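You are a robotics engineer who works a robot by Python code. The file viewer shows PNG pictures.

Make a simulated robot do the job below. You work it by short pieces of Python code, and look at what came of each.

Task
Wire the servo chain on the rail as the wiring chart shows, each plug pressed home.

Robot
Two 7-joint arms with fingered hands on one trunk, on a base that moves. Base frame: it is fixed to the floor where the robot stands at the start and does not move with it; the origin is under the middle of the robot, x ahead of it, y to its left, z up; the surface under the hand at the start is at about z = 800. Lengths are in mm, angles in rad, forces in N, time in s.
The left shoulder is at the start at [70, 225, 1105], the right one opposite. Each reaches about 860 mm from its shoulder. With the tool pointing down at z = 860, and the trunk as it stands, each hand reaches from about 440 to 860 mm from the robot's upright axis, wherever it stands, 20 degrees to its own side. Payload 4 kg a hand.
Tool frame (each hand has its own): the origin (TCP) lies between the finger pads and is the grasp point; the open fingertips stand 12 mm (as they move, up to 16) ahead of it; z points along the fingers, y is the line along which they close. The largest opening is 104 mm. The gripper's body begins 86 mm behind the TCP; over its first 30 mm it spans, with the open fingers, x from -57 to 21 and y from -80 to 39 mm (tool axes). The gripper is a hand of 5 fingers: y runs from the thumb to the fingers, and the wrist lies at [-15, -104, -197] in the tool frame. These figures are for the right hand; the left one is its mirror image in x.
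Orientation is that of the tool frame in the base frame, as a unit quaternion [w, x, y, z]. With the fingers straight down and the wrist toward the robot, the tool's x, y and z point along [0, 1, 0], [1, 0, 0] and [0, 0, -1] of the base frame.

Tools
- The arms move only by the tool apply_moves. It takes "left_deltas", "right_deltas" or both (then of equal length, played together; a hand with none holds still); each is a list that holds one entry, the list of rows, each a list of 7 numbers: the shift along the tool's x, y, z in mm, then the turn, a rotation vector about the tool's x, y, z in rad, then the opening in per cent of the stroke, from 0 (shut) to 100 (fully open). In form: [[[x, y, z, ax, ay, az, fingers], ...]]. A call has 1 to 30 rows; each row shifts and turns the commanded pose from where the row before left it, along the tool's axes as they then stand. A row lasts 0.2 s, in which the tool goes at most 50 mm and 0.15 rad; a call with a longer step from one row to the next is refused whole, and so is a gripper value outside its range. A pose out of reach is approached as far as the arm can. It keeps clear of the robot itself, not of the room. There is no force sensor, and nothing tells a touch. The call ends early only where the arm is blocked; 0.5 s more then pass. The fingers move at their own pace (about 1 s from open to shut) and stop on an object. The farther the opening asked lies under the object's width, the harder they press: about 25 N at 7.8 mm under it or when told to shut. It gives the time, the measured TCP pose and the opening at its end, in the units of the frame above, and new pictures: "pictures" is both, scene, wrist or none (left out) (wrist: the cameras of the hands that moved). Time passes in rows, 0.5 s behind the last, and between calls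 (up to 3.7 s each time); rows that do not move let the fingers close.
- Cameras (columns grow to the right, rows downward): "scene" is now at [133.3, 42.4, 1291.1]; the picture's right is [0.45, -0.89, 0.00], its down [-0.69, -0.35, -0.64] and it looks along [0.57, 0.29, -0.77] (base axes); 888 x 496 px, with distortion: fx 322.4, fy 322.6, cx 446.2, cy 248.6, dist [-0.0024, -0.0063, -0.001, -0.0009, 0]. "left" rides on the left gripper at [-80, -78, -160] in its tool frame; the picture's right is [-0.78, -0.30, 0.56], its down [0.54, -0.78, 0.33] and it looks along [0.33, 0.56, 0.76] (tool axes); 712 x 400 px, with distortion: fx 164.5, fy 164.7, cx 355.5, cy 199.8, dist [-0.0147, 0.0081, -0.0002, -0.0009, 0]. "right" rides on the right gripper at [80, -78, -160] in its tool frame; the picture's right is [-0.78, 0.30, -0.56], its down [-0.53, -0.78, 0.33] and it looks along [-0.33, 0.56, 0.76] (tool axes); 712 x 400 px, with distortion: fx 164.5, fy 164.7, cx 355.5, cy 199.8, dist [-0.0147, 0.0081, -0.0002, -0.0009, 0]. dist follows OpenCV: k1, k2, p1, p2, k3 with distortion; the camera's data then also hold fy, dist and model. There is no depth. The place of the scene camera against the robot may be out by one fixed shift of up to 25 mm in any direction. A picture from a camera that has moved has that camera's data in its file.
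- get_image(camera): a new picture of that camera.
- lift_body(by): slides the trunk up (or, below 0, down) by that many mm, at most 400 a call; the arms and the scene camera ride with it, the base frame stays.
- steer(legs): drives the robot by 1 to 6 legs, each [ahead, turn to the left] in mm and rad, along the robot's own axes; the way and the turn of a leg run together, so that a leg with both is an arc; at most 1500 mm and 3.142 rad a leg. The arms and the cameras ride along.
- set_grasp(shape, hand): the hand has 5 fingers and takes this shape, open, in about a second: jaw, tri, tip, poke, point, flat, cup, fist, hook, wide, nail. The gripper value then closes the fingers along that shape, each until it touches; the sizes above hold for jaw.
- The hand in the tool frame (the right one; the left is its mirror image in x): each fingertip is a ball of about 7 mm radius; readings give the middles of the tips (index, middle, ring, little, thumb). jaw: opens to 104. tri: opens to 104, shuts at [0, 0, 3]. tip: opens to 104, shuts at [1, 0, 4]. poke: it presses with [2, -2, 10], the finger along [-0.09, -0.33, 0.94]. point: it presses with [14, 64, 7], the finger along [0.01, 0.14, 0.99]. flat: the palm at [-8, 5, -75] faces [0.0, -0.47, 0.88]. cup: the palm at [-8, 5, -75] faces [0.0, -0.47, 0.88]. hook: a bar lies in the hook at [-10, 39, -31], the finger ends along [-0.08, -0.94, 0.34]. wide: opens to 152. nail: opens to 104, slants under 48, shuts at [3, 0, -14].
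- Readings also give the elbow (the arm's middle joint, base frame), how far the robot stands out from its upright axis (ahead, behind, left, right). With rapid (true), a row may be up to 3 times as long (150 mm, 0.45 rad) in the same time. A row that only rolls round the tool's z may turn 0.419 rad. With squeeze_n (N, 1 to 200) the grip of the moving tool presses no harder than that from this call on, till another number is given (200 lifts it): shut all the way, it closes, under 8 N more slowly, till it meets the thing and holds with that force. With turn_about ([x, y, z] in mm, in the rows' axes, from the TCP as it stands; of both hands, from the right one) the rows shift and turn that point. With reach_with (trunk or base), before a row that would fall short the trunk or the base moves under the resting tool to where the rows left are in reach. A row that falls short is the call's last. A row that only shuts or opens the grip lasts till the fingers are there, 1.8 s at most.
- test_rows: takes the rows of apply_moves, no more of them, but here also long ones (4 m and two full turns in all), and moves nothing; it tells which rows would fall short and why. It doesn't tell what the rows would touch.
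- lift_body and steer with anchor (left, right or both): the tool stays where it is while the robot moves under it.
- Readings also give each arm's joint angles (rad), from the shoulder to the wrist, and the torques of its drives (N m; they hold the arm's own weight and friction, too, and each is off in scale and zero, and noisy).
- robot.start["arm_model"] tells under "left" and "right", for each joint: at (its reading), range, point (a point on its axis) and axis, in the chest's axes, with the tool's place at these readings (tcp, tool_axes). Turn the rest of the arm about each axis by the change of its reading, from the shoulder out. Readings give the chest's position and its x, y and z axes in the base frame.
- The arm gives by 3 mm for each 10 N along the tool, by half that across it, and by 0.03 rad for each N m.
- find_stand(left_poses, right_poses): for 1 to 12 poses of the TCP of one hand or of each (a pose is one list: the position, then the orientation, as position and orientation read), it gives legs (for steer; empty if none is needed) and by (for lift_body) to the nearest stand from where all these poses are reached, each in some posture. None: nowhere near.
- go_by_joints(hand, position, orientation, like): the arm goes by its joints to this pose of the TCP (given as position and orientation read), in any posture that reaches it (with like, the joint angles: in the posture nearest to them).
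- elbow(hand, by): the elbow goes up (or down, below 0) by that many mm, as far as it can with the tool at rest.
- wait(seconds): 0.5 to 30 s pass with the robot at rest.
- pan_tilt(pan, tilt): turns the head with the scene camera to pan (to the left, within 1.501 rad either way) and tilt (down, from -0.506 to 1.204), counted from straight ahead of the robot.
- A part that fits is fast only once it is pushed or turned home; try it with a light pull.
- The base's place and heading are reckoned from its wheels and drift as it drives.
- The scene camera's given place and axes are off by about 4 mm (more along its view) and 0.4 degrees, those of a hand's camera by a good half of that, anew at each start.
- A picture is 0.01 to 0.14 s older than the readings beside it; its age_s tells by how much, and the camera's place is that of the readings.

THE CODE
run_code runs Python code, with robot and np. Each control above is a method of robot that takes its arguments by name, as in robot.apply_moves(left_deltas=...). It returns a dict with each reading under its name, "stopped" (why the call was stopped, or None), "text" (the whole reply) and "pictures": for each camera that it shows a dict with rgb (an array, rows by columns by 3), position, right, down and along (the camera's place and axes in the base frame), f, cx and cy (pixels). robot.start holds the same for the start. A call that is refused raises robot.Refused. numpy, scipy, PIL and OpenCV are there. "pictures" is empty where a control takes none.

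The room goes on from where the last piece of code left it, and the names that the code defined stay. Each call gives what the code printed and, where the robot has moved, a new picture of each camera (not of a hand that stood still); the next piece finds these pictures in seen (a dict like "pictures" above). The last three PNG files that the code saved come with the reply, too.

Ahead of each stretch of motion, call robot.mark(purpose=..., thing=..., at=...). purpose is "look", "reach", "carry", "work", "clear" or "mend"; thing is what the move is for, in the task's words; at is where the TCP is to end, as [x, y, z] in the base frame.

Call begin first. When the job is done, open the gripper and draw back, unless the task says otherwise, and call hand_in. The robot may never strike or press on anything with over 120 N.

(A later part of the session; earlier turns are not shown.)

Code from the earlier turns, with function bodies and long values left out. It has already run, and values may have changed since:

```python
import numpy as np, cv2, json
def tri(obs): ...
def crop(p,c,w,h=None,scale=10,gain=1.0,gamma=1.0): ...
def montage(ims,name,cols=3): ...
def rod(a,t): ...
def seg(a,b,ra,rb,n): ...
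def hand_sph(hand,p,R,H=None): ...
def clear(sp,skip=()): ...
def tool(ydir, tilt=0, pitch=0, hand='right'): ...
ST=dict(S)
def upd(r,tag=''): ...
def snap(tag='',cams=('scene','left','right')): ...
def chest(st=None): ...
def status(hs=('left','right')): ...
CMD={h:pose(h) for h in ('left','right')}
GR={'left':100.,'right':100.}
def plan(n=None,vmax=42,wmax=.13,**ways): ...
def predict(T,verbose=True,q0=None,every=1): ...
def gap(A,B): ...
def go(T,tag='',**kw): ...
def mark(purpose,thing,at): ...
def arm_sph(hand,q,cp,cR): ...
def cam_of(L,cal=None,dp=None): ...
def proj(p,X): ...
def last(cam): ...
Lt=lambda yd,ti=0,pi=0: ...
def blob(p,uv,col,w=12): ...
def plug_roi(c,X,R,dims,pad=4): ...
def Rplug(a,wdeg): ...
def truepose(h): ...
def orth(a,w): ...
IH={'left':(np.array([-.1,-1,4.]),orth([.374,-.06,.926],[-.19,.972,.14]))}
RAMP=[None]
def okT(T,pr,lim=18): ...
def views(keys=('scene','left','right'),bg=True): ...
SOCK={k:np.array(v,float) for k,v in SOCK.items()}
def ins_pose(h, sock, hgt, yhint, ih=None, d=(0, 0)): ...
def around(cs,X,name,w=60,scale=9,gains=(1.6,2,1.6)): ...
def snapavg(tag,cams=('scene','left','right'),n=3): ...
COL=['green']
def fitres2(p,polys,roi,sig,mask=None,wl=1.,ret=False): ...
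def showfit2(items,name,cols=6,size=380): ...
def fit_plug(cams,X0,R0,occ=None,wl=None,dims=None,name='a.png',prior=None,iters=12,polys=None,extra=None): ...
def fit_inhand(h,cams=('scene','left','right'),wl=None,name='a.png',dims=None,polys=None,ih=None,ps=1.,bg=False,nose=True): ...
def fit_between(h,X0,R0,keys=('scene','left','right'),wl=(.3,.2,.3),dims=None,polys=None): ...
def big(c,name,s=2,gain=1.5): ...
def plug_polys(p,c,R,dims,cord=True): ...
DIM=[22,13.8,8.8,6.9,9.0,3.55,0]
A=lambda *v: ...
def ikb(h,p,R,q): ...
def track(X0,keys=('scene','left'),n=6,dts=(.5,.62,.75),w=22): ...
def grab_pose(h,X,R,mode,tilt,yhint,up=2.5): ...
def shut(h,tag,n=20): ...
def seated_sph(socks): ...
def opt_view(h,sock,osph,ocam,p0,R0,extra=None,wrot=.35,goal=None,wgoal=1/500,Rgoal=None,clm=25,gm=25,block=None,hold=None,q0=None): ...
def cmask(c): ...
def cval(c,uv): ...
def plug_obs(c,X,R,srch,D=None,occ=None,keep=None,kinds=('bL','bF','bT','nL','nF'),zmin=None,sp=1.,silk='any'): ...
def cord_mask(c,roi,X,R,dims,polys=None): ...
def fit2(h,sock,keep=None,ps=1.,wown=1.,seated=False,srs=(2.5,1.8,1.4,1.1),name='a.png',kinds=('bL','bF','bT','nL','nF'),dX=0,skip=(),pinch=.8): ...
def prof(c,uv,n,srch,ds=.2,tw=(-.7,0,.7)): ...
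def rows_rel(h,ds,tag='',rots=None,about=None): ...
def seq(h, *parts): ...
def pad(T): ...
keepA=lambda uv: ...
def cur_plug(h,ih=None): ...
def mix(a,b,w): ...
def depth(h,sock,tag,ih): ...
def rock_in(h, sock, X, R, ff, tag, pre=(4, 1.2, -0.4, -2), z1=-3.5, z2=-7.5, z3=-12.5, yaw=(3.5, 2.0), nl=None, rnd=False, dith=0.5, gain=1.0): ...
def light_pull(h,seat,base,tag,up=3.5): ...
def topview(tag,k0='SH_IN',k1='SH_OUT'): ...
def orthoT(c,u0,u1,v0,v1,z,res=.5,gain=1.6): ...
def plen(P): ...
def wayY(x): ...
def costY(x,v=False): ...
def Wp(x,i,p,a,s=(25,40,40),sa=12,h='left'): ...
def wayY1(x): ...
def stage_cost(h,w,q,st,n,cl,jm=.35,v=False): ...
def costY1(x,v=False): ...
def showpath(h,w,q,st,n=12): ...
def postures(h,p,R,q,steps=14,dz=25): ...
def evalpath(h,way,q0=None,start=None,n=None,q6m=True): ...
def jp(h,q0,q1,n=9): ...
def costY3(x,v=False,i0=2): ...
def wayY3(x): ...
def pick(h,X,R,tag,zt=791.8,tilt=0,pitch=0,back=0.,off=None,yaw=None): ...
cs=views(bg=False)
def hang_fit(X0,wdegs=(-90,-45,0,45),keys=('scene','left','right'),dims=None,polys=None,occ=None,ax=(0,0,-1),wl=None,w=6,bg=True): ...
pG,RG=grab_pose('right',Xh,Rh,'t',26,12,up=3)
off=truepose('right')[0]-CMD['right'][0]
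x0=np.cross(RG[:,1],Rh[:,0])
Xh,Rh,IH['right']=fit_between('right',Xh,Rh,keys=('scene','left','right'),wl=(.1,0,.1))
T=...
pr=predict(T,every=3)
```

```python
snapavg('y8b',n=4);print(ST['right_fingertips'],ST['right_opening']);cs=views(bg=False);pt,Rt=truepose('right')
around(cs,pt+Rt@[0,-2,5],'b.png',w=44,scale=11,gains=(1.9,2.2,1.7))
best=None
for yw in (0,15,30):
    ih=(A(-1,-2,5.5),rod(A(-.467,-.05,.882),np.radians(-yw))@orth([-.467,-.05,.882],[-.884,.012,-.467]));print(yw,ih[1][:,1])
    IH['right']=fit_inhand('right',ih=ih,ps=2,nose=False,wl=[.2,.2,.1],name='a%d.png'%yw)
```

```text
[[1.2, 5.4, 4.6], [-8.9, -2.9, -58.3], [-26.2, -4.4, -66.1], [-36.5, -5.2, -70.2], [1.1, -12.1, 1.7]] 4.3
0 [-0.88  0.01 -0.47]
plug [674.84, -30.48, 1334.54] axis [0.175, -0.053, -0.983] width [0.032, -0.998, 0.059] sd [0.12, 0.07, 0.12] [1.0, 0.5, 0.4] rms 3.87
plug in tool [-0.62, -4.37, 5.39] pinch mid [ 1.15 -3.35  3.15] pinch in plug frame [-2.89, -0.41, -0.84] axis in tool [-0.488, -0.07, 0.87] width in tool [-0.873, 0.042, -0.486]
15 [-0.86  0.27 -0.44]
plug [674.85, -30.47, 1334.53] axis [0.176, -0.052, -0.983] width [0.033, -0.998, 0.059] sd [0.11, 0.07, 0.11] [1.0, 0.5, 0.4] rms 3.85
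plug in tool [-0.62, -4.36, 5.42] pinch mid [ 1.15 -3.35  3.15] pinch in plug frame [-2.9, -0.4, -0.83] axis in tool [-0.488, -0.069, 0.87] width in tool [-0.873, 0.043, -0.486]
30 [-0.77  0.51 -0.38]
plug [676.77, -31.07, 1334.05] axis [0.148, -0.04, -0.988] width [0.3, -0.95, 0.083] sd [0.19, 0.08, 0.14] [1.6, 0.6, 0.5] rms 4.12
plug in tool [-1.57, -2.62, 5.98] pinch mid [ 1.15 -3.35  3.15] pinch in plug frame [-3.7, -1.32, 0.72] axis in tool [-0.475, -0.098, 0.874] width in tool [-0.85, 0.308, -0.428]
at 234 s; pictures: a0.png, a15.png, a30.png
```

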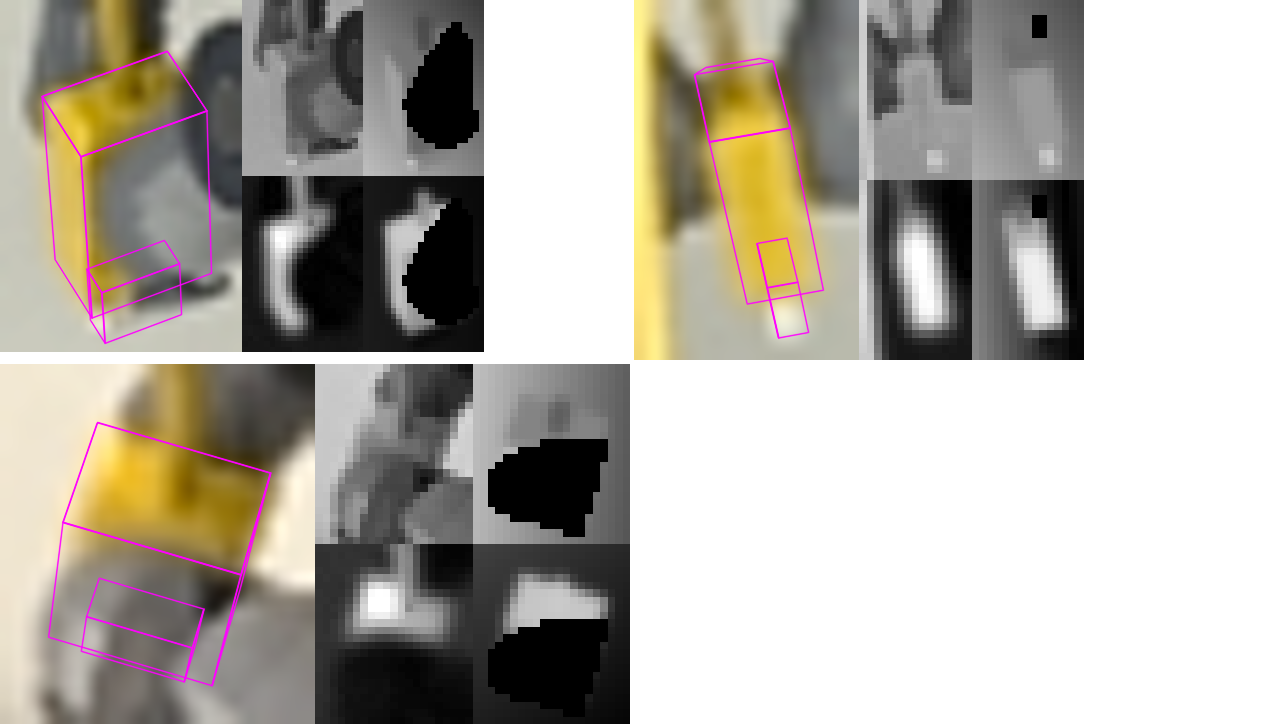

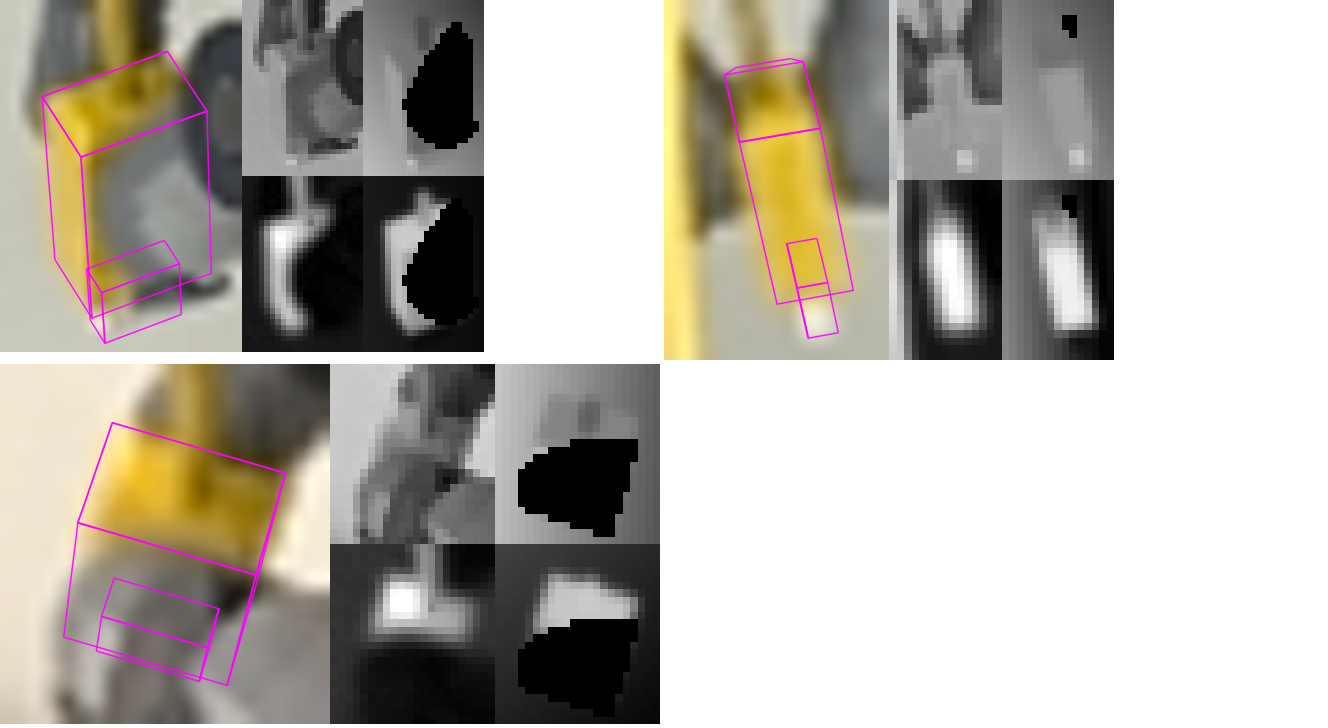

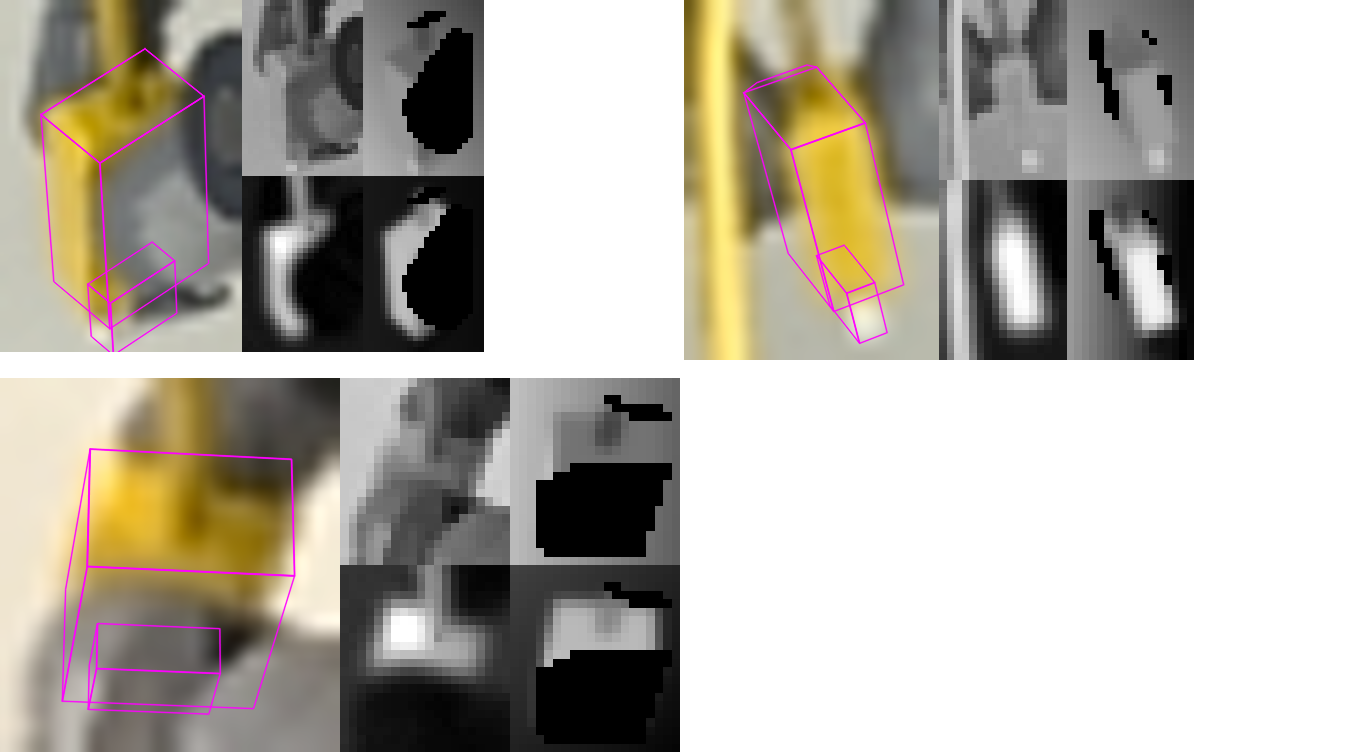

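```python
import inspect
status()
```

```text
t 234.1 chest [ 229.03  127.23 1382.5 ] head -14.3
left p [ 655.75  135.18 1304.8 ] open 9.5 elbow [ 626.59  461.46 1260.8 ] q 1.02 0.67 -0.51 1.89 1.88 -1.66 0.01 arm 100 bwall hand 101 bwall
right p [ 677.98  -33.11 1342.2 ] open 4.3 elbow [ 466.58 -283.32 1214.1 ] q 0.95 0.37 -0.41 2.25 0.88 -1.74 0.94 arm 97 rwall hand 169 bwall
at 234 s; pictures: none, as the robot has not moved
```

```python
IH['right']=(A(-0.62,-4.37,5.4),orth([-.488,-.07,.87],[-.873,.042,-.486]))
print(IH,GR,CMD,COL,RAMP)
s=snap('resume')
from PIL import Image
for k in s: Image.fromarray(s[k]['rgb']).resize((s[k]['rgb'].shape[1]*2,s[k]['rgb'].shape[0]*2),Image.LANCZOS).save(k[0]+'_.png')
```

```text
{'left': (array([-2.95, -0.53,  1.96]), array([[ 0.45, -0.03, -0.89],
       [-0.06,  1.  , -0.06],
       [ 0.89,  0.08,  0.45]])), 'right': (array([-0.62, -4.37,  5.4 ]), array([[-0.49, -0.87, -0.  ],
       [-0.07,  0.04, -1.  ],
       [ 0.87, -0.49, -0.08]]))} {'left': np.float64(0.0), 'right': np.float64(0.0)} {'left': (array([ 655.,  135., 1305.]), array([[ 0.91,  0.07, -0.41],
       [ 0.02, -0.99, -0.12],
       [-0.42,  0.1 , -0.9 ]])), 'right': (array([ 680.,  -30., 1340.]), array([[-0.11,  0.97,  0.22],
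       [ 0.9 , -0.  ,  0.44],
       [ 0.43,  0.24, -0.87]]))} ['yellow'] [4]
at 234 s; pictures: s_.png, l_.png, r_.png
```

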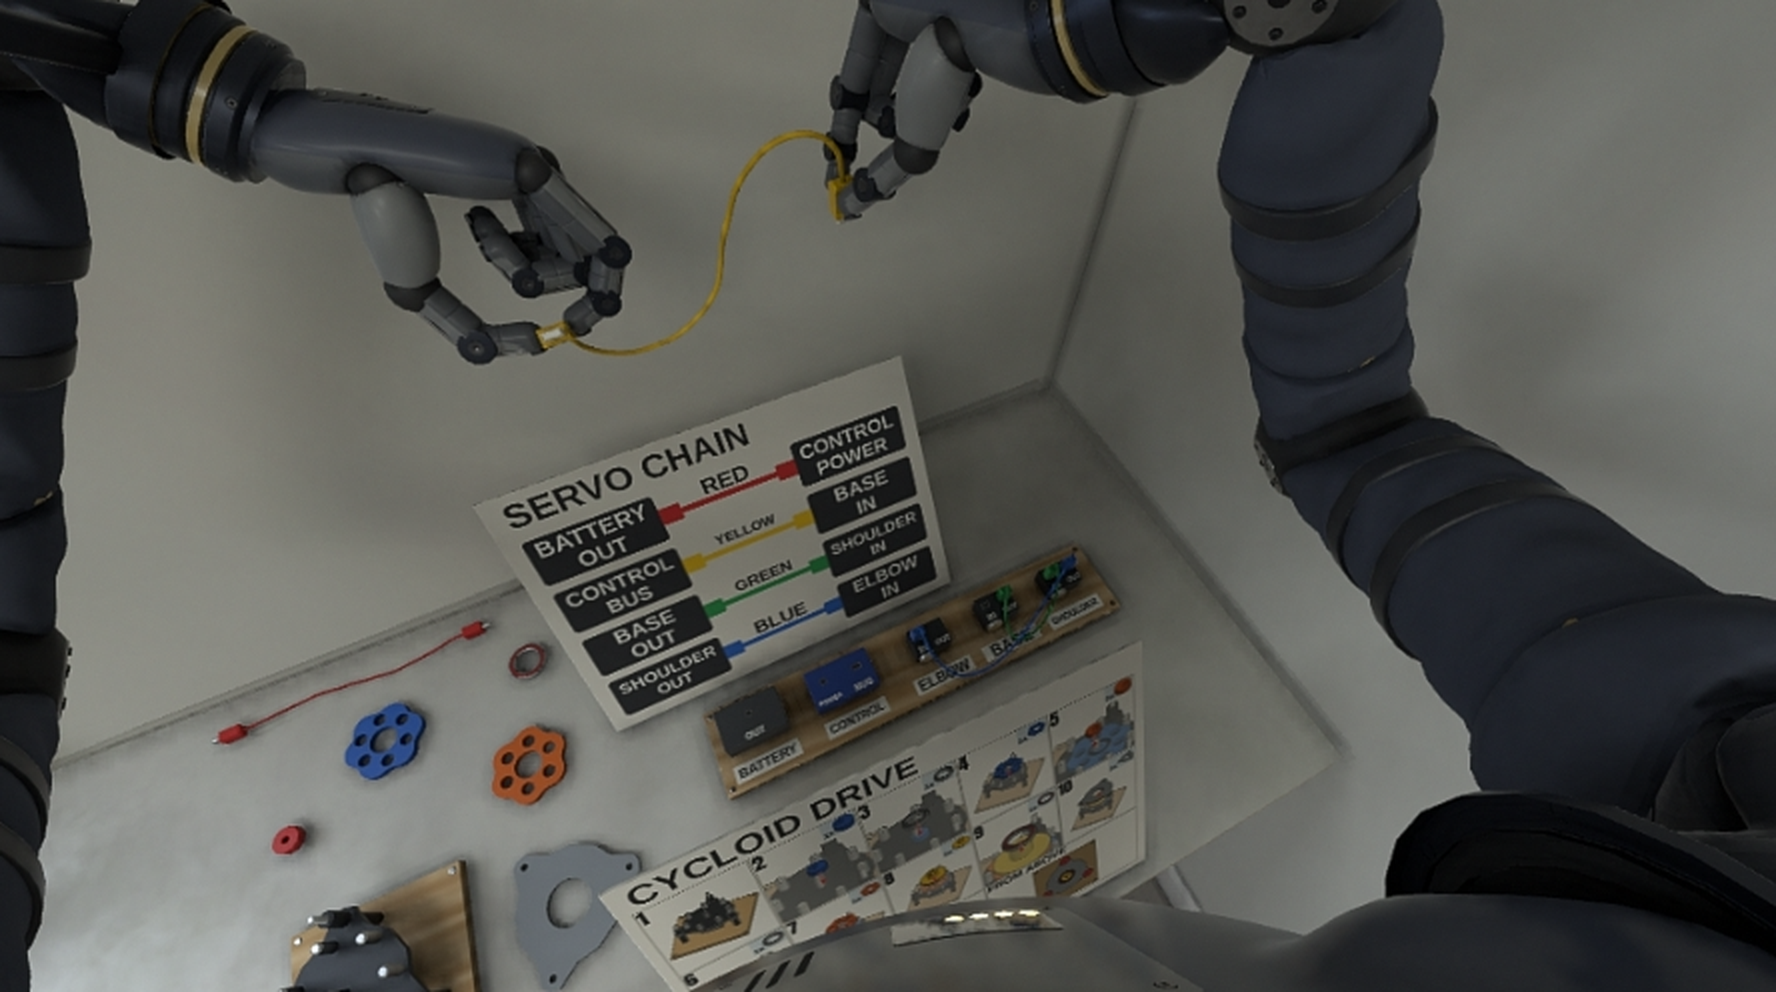

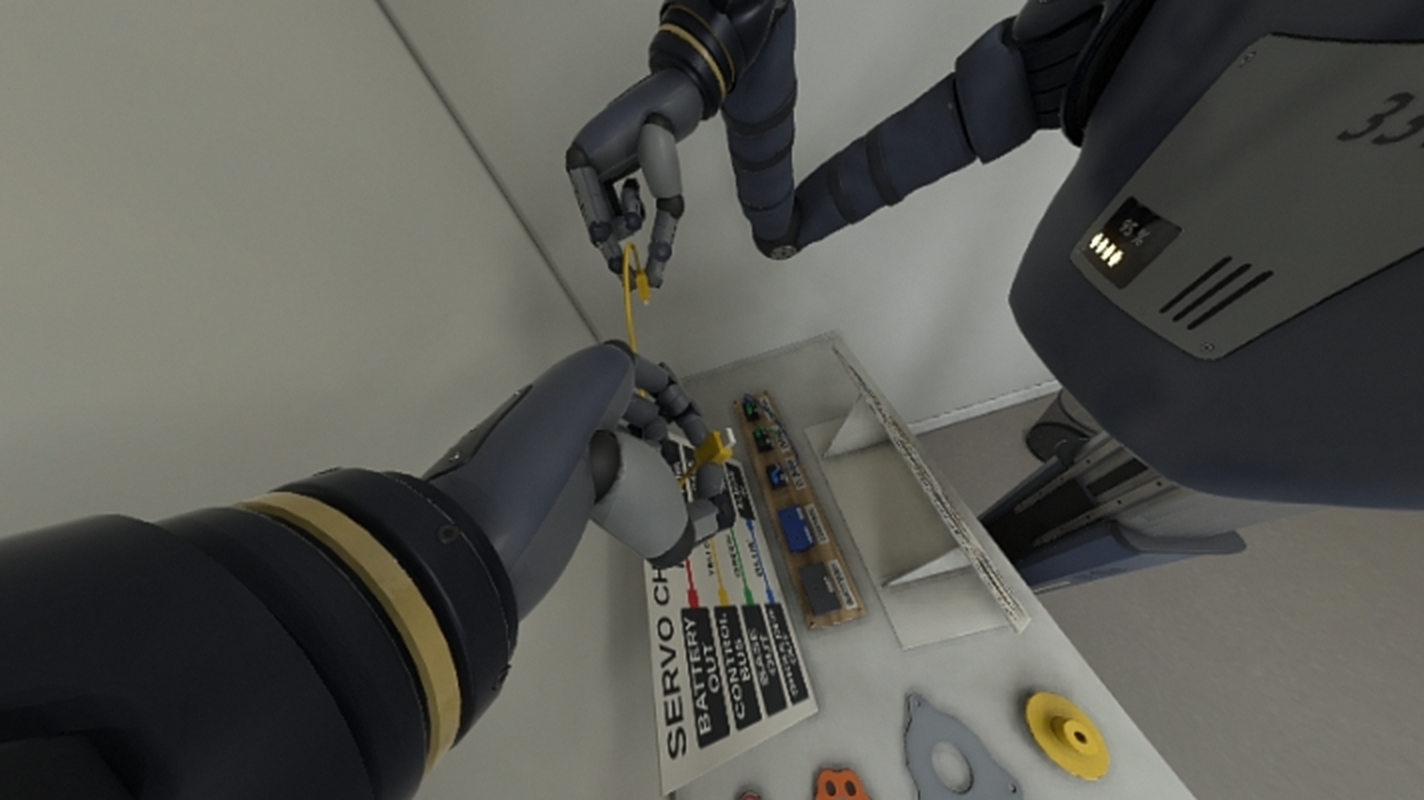

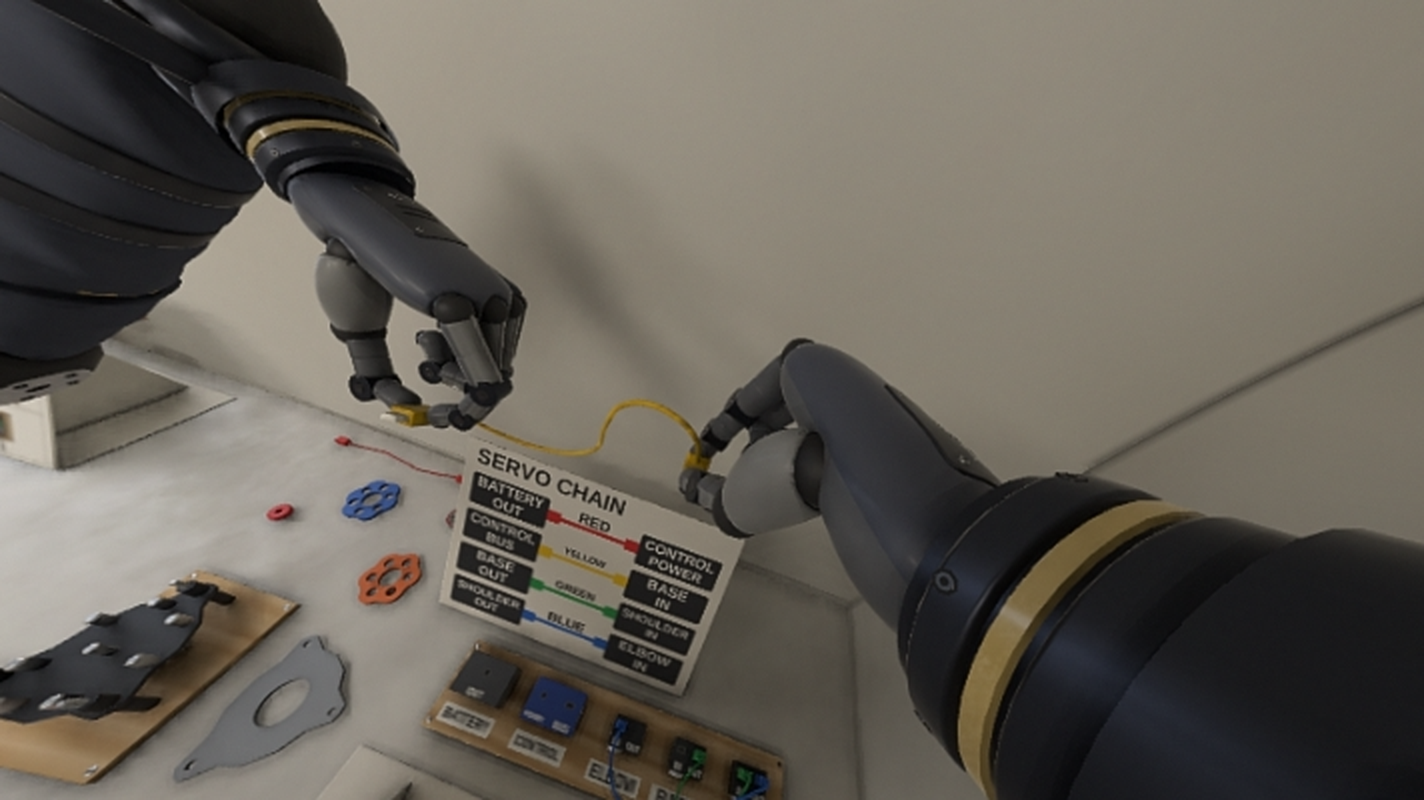

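```python
mark('clear','yellow lead: let its free plug hang nose down',CMD['left'][0])
upd(robot.set_grasp(shape='tip',hand='left'),'y_rel');GR['left']=100
upd(robot.wait(seconds=3))
s=snap('y_hang')
for k in s: big(s[k],k[0]+'_.png')
status()
```

```text
t 238.5 chest [ 228.9   127.48 1382.5 ] head -14.3
left p [ 655.5   135.37 1305.  ] open 104.1 elbow [ 626.59  461.46 1260.8 ] q 1.02 0.67 -0.51 1.89 1.88 -1.66 0.01 arm 101 bwall hand 101 bwall
right p [ 676.65  -30.37 1341.5 ] open 4.3 elbow [ 466.43 -280.86 1218.6 ] q 0.95 0.37 -0.41 2.26 0.88 -1.75 0.94 arm 98 rwall hand 170 bwall
at 241 s; pictures: scene, left, s_.png, l_.png, r_.png
```

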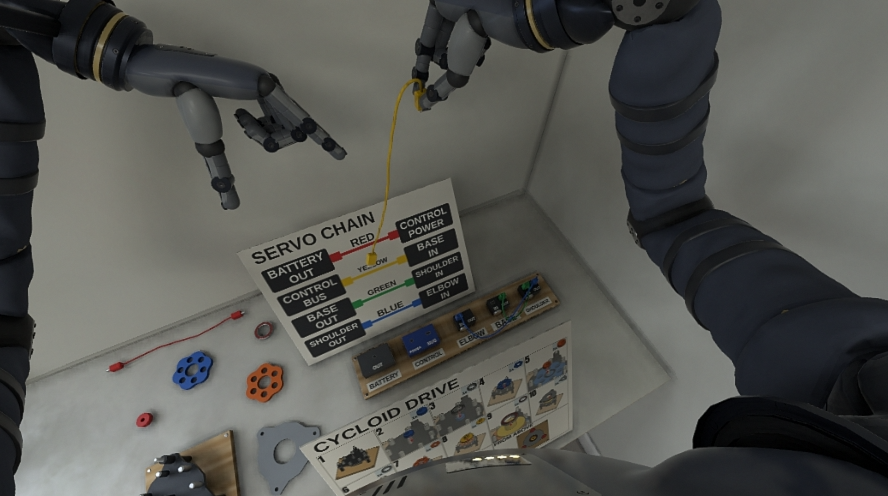

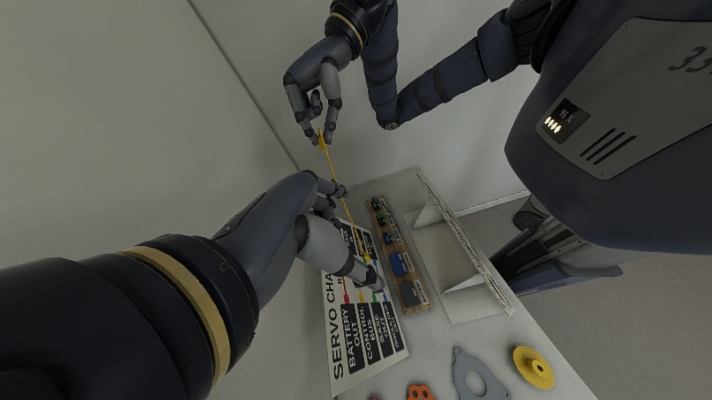

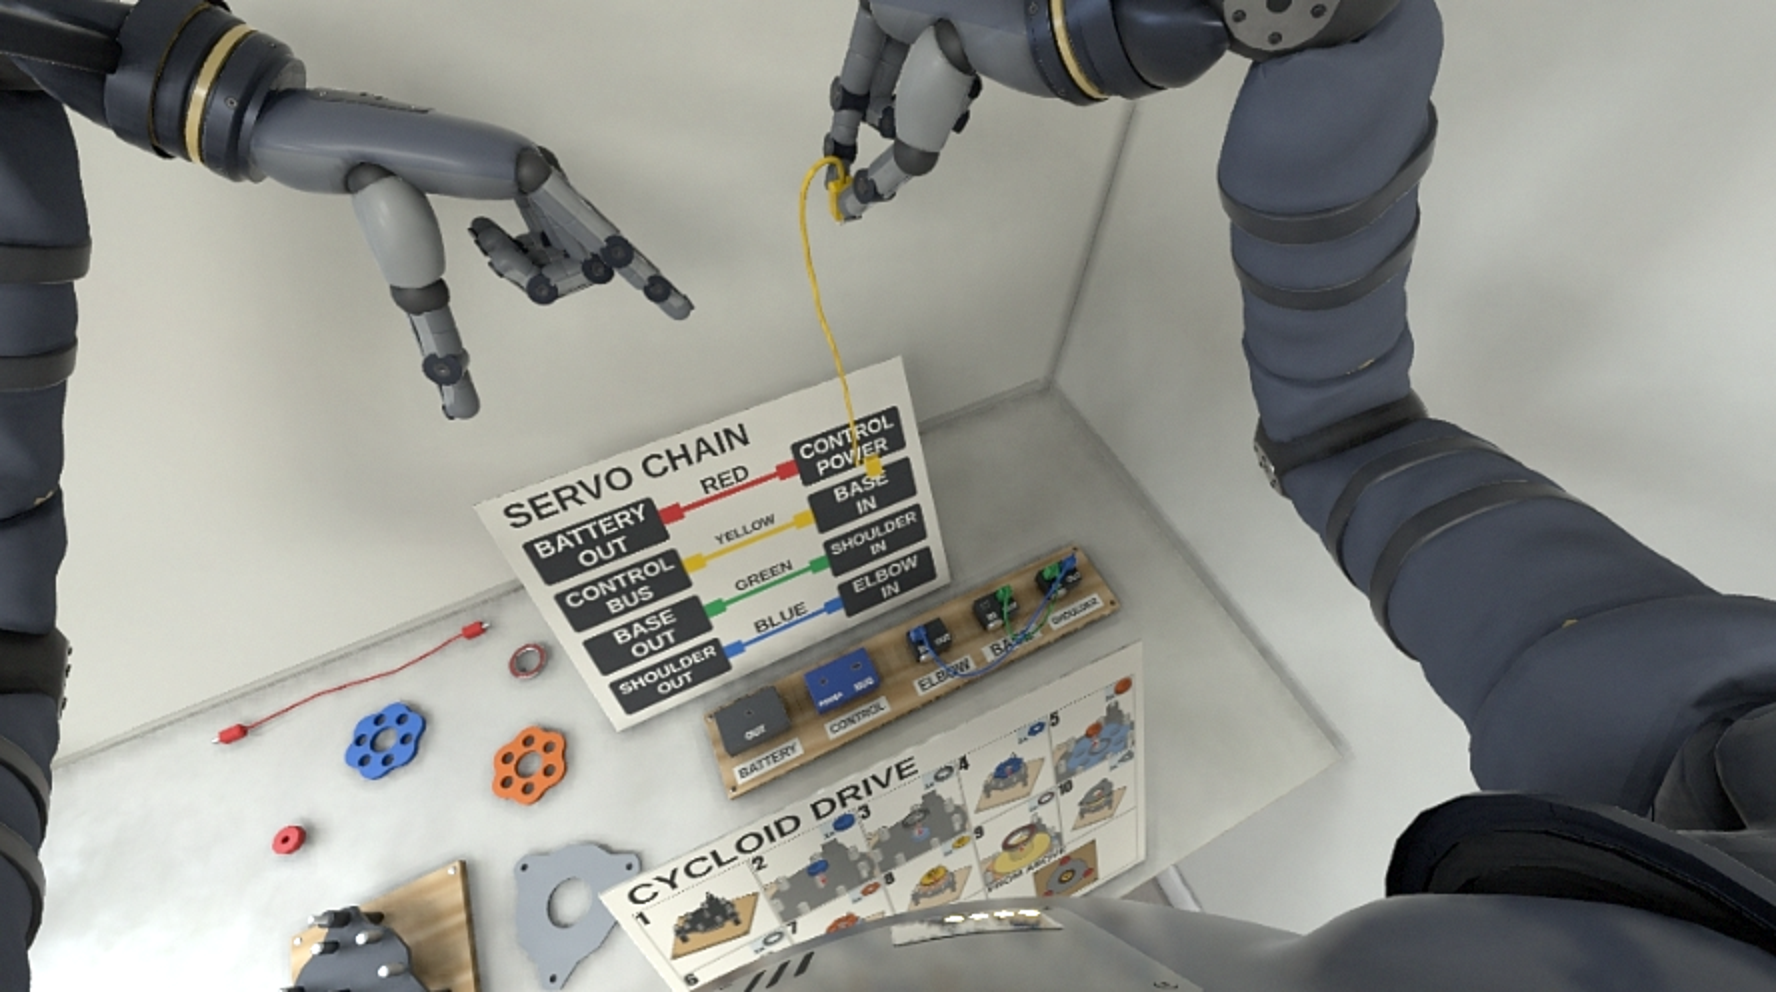

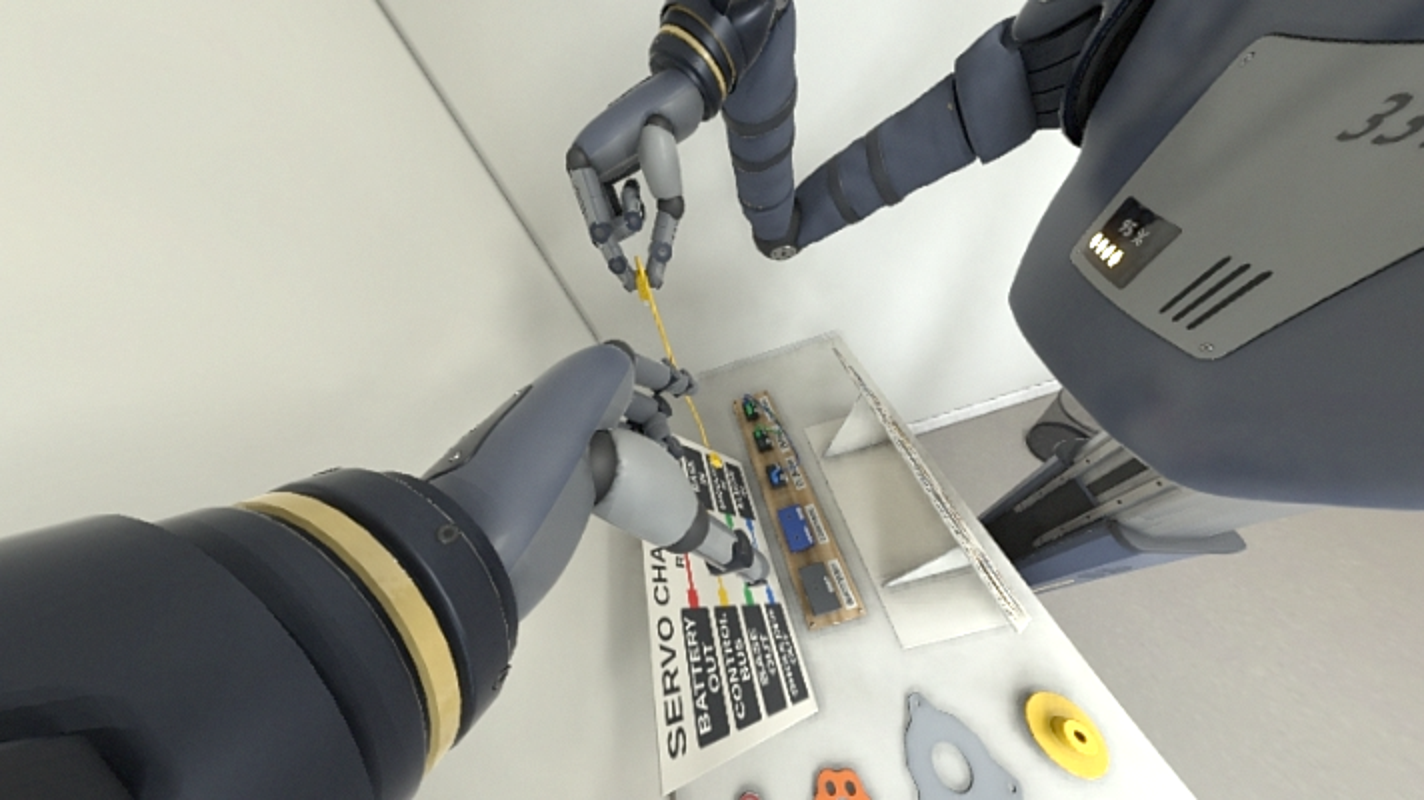

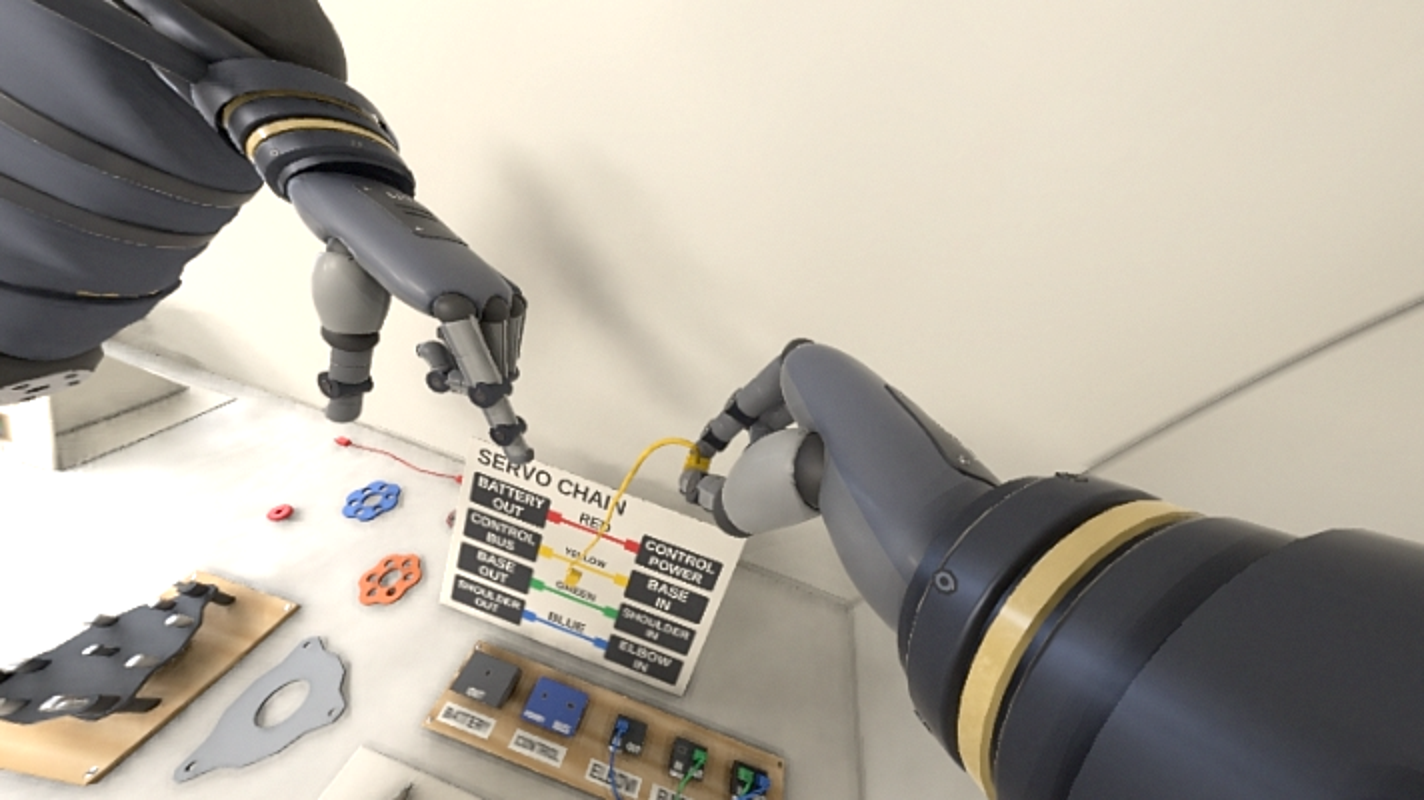

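```python
upd(robot.wait(seconds=9))
ims=[]
for i in range(3):
    s=snap('y_hang',('scene','left','right'))
    cs=[cam_of(last(k)) for k in ('scene','left','right')]
    X0=A(680,5,1060)
    ims+=[crop(c,proj(c,X0),90,90,scale=5,gain=1.5,gamma=.8)[0] for c in cs]
    if i<2: upd(robot.wait(seconds=.55))
montage(ims,'a.png',3)
print([proj(c,X0) for c in cs])
```

```text
[array([412.13, 241.55]), array([356.06, 233.26]), array([311.62, 293.77])]
at 256 s; pictures: scene, a.png
```

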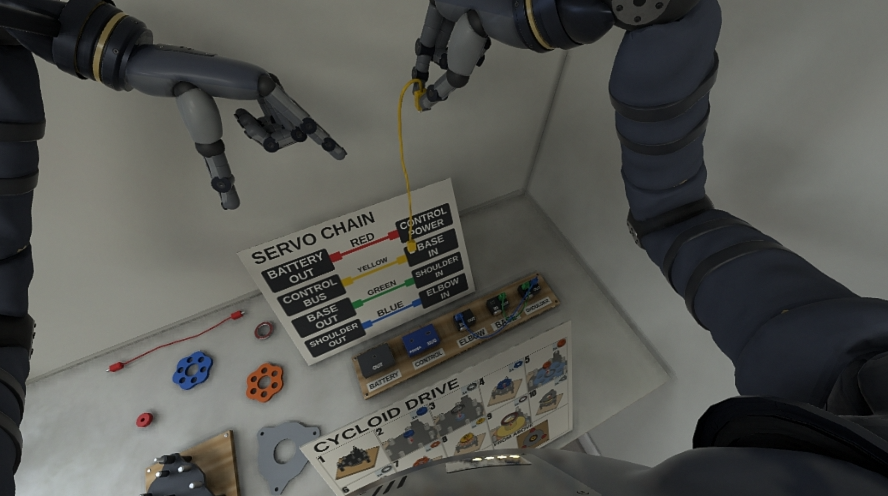

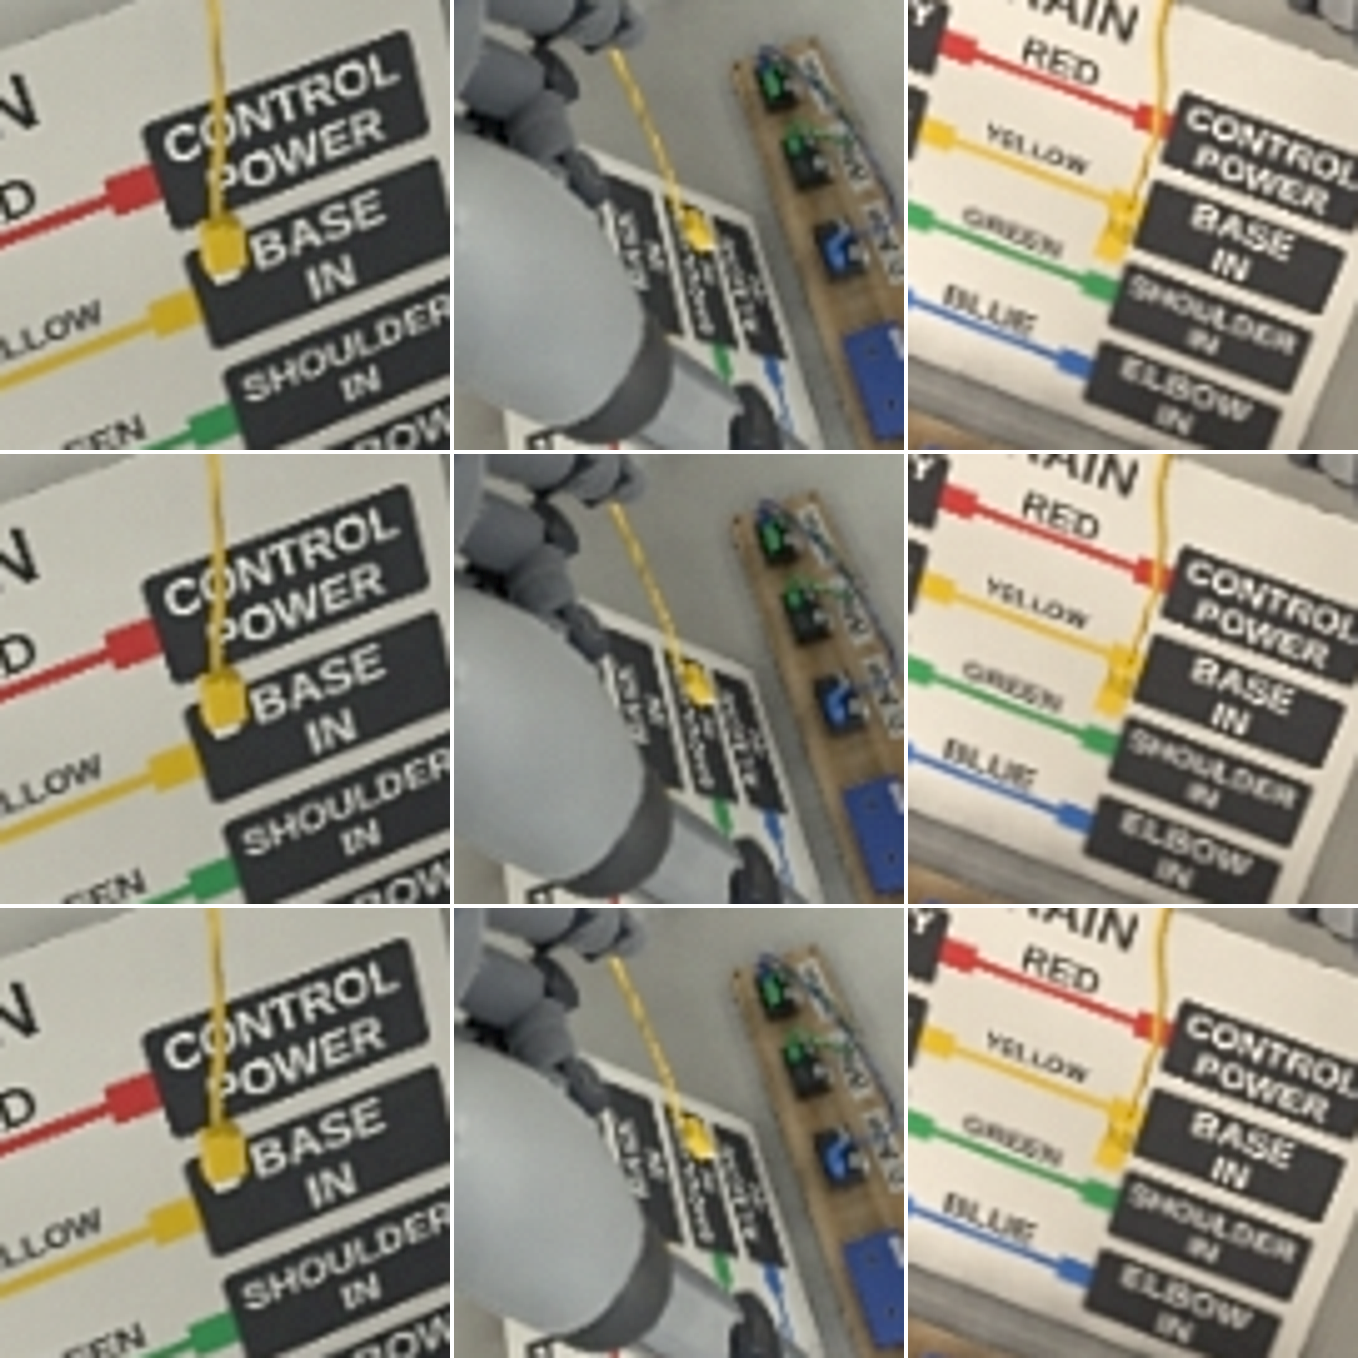

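```python
snapavg('y_hang2')
cs=views(('scene','left','right'),False)
X0,e=tri([(cs[0],A(411.6,246)),(cs[1],A(359.3,234.5)),(cs[2],A(307.7,297))]);print(X0,e)
XA,RA=hang_fit(X0,(-90,-45,0,45),w=4)
```

```text
[ 672.17    9.98 1058.26] [0.82 0.64 0.23]
tri [ 671.74   10.12 1063.65] [0.94 0.79 0.35]
plug [671.98, 10.27, 1064.46] axis [-0.265, 0.099, -0.959] width [0.014, -0.994, -0.107] sd [0.13, 0.07, 0.25] [1.1, 0.7, 0.5] rms 3.22
   start -90 cost 19666 width deg -89.2
plug [671.98, 10.28, 1064.15] axis [-0.257, 0.096, -0.962] width [0.02, -0.994, -0.104] sd [0.13, 0.07, 0.26] [1.2, 0.7, 0.5] rms 3.26
   start -45 cost 19837 width deg -88.8
plug [671.91, 9.86, 1064.05] axis [-0.105, 0.265, -0.959] width [0.971, 0.236, -0.041] sd [0.15, 0.09, 0.35] [1.5, 0.7, 0.8] rms 3.79
   start 0 cost 24704 width deg 13.7
plug [672.27, 9.4, 1062.81] axis [-0.248, 0.158, -0.956] width [0.701, 0.71, -0.065] sd [0.18, 0.09, 0.34] [1.8, 0.8, 0.7] rms 3.72
   start 45 cost 25016 width deg 45.3
at 256 s; pictures: a.png
```

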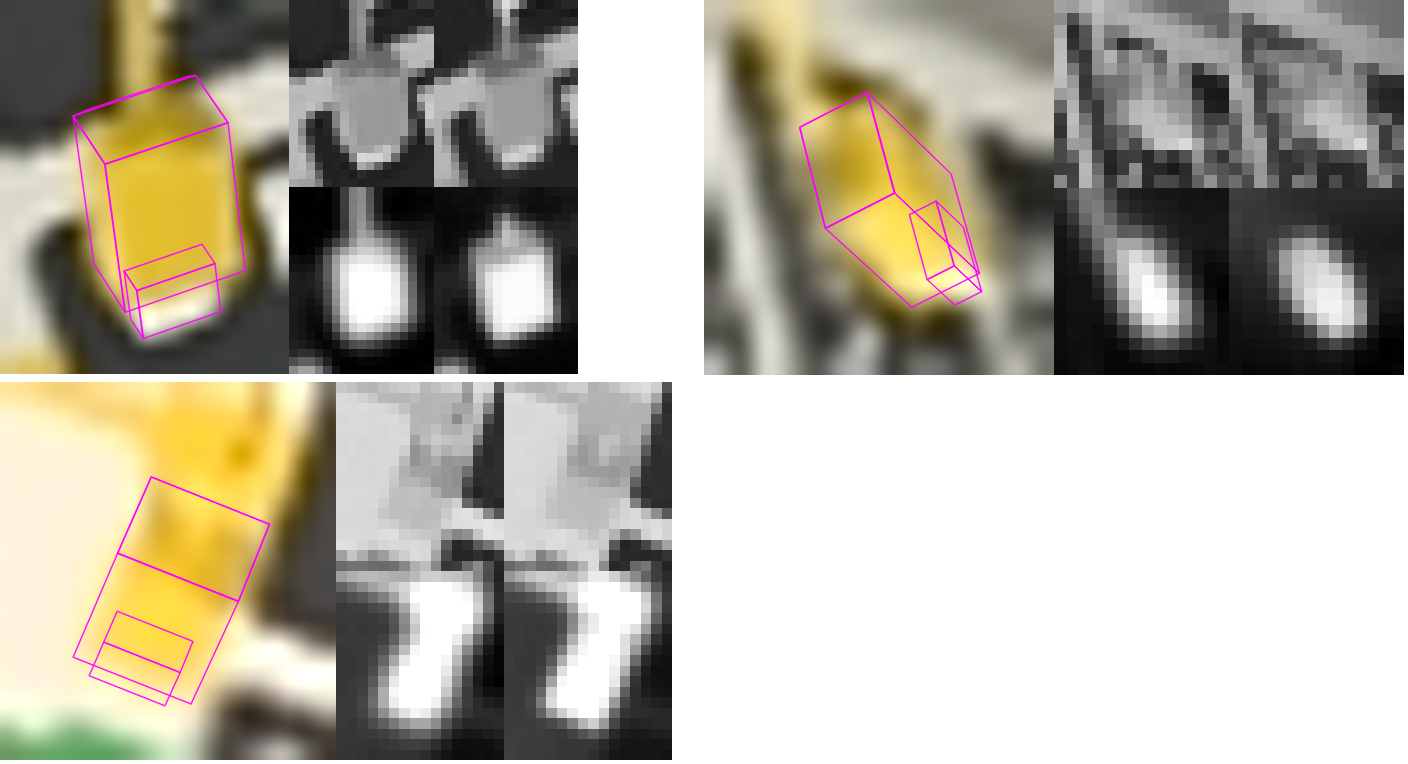

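```python
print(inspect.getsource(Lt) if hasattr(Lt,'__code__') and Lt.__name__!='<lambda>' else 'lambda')
for tl in (18,21,23):
    pg,Rg=grab_pose('left',XA,RA,'w',tl,-90,3.5);ih=((XA-pg)@Rg,Rg.T@RA)
    pre=pg+Rg[:,0]*30+A(0,0,0)
    pi,Ri=ins_pose('left','BUS',-7,A(0,-1,0),ih)
    print(tl,pg,'pre',pre,Rg[:,2],'ins',pi,Ri[:,2])
    e=evalpath('left',[(A(700,80,1160),mix(CMD['left'][1],Rg,.6) if False else Rg,50),(pre,Rg,40),(pg,Rg,35)]);print(e[:4])
    e2=evalpath('left',[(A(610,28,960),Ri,0),(pi,Ri,0)],e[3],(pg,Rg,0));print(e2[:4])
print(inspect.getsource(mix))
```

```text
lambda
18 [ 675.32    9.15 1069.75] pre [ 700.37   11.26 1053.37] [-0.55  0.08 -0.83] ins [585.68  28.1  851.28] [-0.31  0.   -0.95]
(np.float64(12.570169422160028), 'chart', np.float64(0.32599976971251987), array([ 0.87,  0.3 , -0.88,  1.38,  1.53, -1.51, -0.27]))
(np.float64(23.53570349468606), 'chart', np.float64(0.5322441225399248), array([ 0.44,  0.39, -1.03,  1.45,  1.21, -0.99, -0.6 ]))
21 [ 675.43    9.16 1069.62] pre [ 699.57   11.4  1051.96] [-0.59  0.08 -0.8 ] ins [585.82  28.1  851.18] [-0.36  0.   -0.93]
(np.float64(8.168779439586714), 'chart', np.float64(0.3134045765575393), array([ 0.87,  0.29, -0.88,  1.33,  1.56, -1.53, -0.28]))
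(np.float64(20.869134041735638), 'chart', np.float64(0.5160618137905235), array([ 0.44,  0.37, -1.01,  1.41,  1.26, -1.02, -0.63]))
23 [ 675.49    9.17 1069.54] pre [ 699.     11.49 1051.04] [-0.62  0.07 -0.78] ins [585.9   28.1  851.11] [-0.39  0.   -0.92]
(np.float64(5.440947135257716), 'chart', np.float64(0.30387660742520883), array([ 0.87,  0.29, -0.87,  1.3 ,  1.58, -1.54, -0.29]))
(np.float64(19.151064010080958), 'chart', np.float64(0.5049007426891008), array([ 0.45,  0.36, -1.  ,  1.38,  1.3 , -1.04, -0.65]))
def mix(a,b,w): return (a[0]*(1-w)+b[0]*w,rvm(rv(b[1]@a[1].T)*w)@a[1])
at 256 s; pictures: none, as the robot has not moved
```

```python
pg,Rg=grab_pose('left',XA,RA,'w',21,-90,3.5)
print(clear(hand_sph('left',pg,Rg)))
pre=pg-Rg[:,2]*22;pre0=pg-Rg[:,2]*70+Rg[:,0]*6
T=plan(left=[(A(712,70,1205),mix(CMD['left'],(pg,Rg),.6)[1],55),(pre0,Rg,40),(pre,Rg,36)],vmax=36)
pr=predict(T)
cordA=np.r_[seg(XA+[3,0,12],A(677,10,1130),2,2,10),seg(A(677,10,1130),A(677,5,1360),2,2,30)]
print([int(gap(sp,cordA)) for q,sp in pr['left']])
rs=np.r_[hand_sph('right',*CMD['right']),arm_sph('right',ST['right_joint angles'],*chest())[6:]]
print([int(gap(sp,rs)) for q,sp in pr['left']]);print(okT(T,pr))
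```

```text
(np.float64(37.20585345557395), 'chart')
l 0 [ 660.  132. 1299.] ok elb [ 629.  458. 1257.] arm 94 bwall hand 95 bwall 1.02 0.66 -0.52 1.87 1.87 -1.66 -0.00
l 1 [ 669.  125. 1287.] ok elb [ 631.  450. 1254.] arm 82 bwall hand 82 bwall 1.02 0.63 -0.55 1.82 1.85 -1.66 -0.03
l 2 [ 682.  114. 1269.] ok elb [ 634.  438. 1250.] arm 64 bwall hand 65 bwall 1.02 0.60 -0.59 1.75 1.82 -1.67 -0.07
l 3 [ 697.   98. 1245.] ok elb [ 638.  420. 1245.] arm 44 bwall hand 44 bwall 1.02 0.54 -0.64 1.65 1.78 -1.67 -0.12
l 4 [ 708.   81. 1221.] ok elb [ 642.  402. 1241.] arm 27 bwall hand 28 bwall 1.02 0.49 -0.69 1.55 1.74 -1.67 -0.16
l 5 [ 714.   63. 1196.] ok elb [ 643.  383. 1236.] arm 16 bwall hand 17 bwall 1.02 0.43 -0.74 1.46 1.70 -1.66 -0.20
l 6 [ 718.   38. 1171.] ok elb [ 645.  358. 1233.] arm 7 bwall hand 8 bwall 1.03 0.35 -0.78 1.35 1.66 -1.64 -0.24
l 7 [ 721.   14. 1146.] ok elb [ 645.  333. 1230.] arm -0 bwall hand 0 bwall 1.03 0.28 -0.83 1.23 1.63 -1.63 -0.28
l 8 [ 722.    4. 1122.] ok elb [ 644.  318. 1227.] arm -6 bwall hand -5 bwall 1.03 0.23 -0.85 1.14 1.62 -1.62 -0.32
l 9 [ 711.    5. 1104.] ok elb [ 637.  324. 1215.] arm 5 bwall hand 6 bwall 0.99 0.25 -0.86 1.18 1.60 -1.59 -0.32
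l 10 [ 696.    6. 1093.] ok elb [ 630.  332. 1204.] arm 20 bwall hand 20 bwall 0.94 0.27 -0.87 1.25 1.59 -1.57 -0.30
l 11 [ 688.    7. 1087.] ok elb [ 627.  336. 1199.] arm 27 bwall hand 28 bwall 0.92 0.28 -0.87 1.28 1.59 -1.55 -0.29
[81, 73, 63, 52, 45, 40, 31, 34, 35, 25, 13, 8]
[110, 105, 98, 97, 100, 103, 111, 93, 86, 87, 88, 90]
min clearance -6 bwall
False
at 256 s; pictures: none, as the robot has not moved
```

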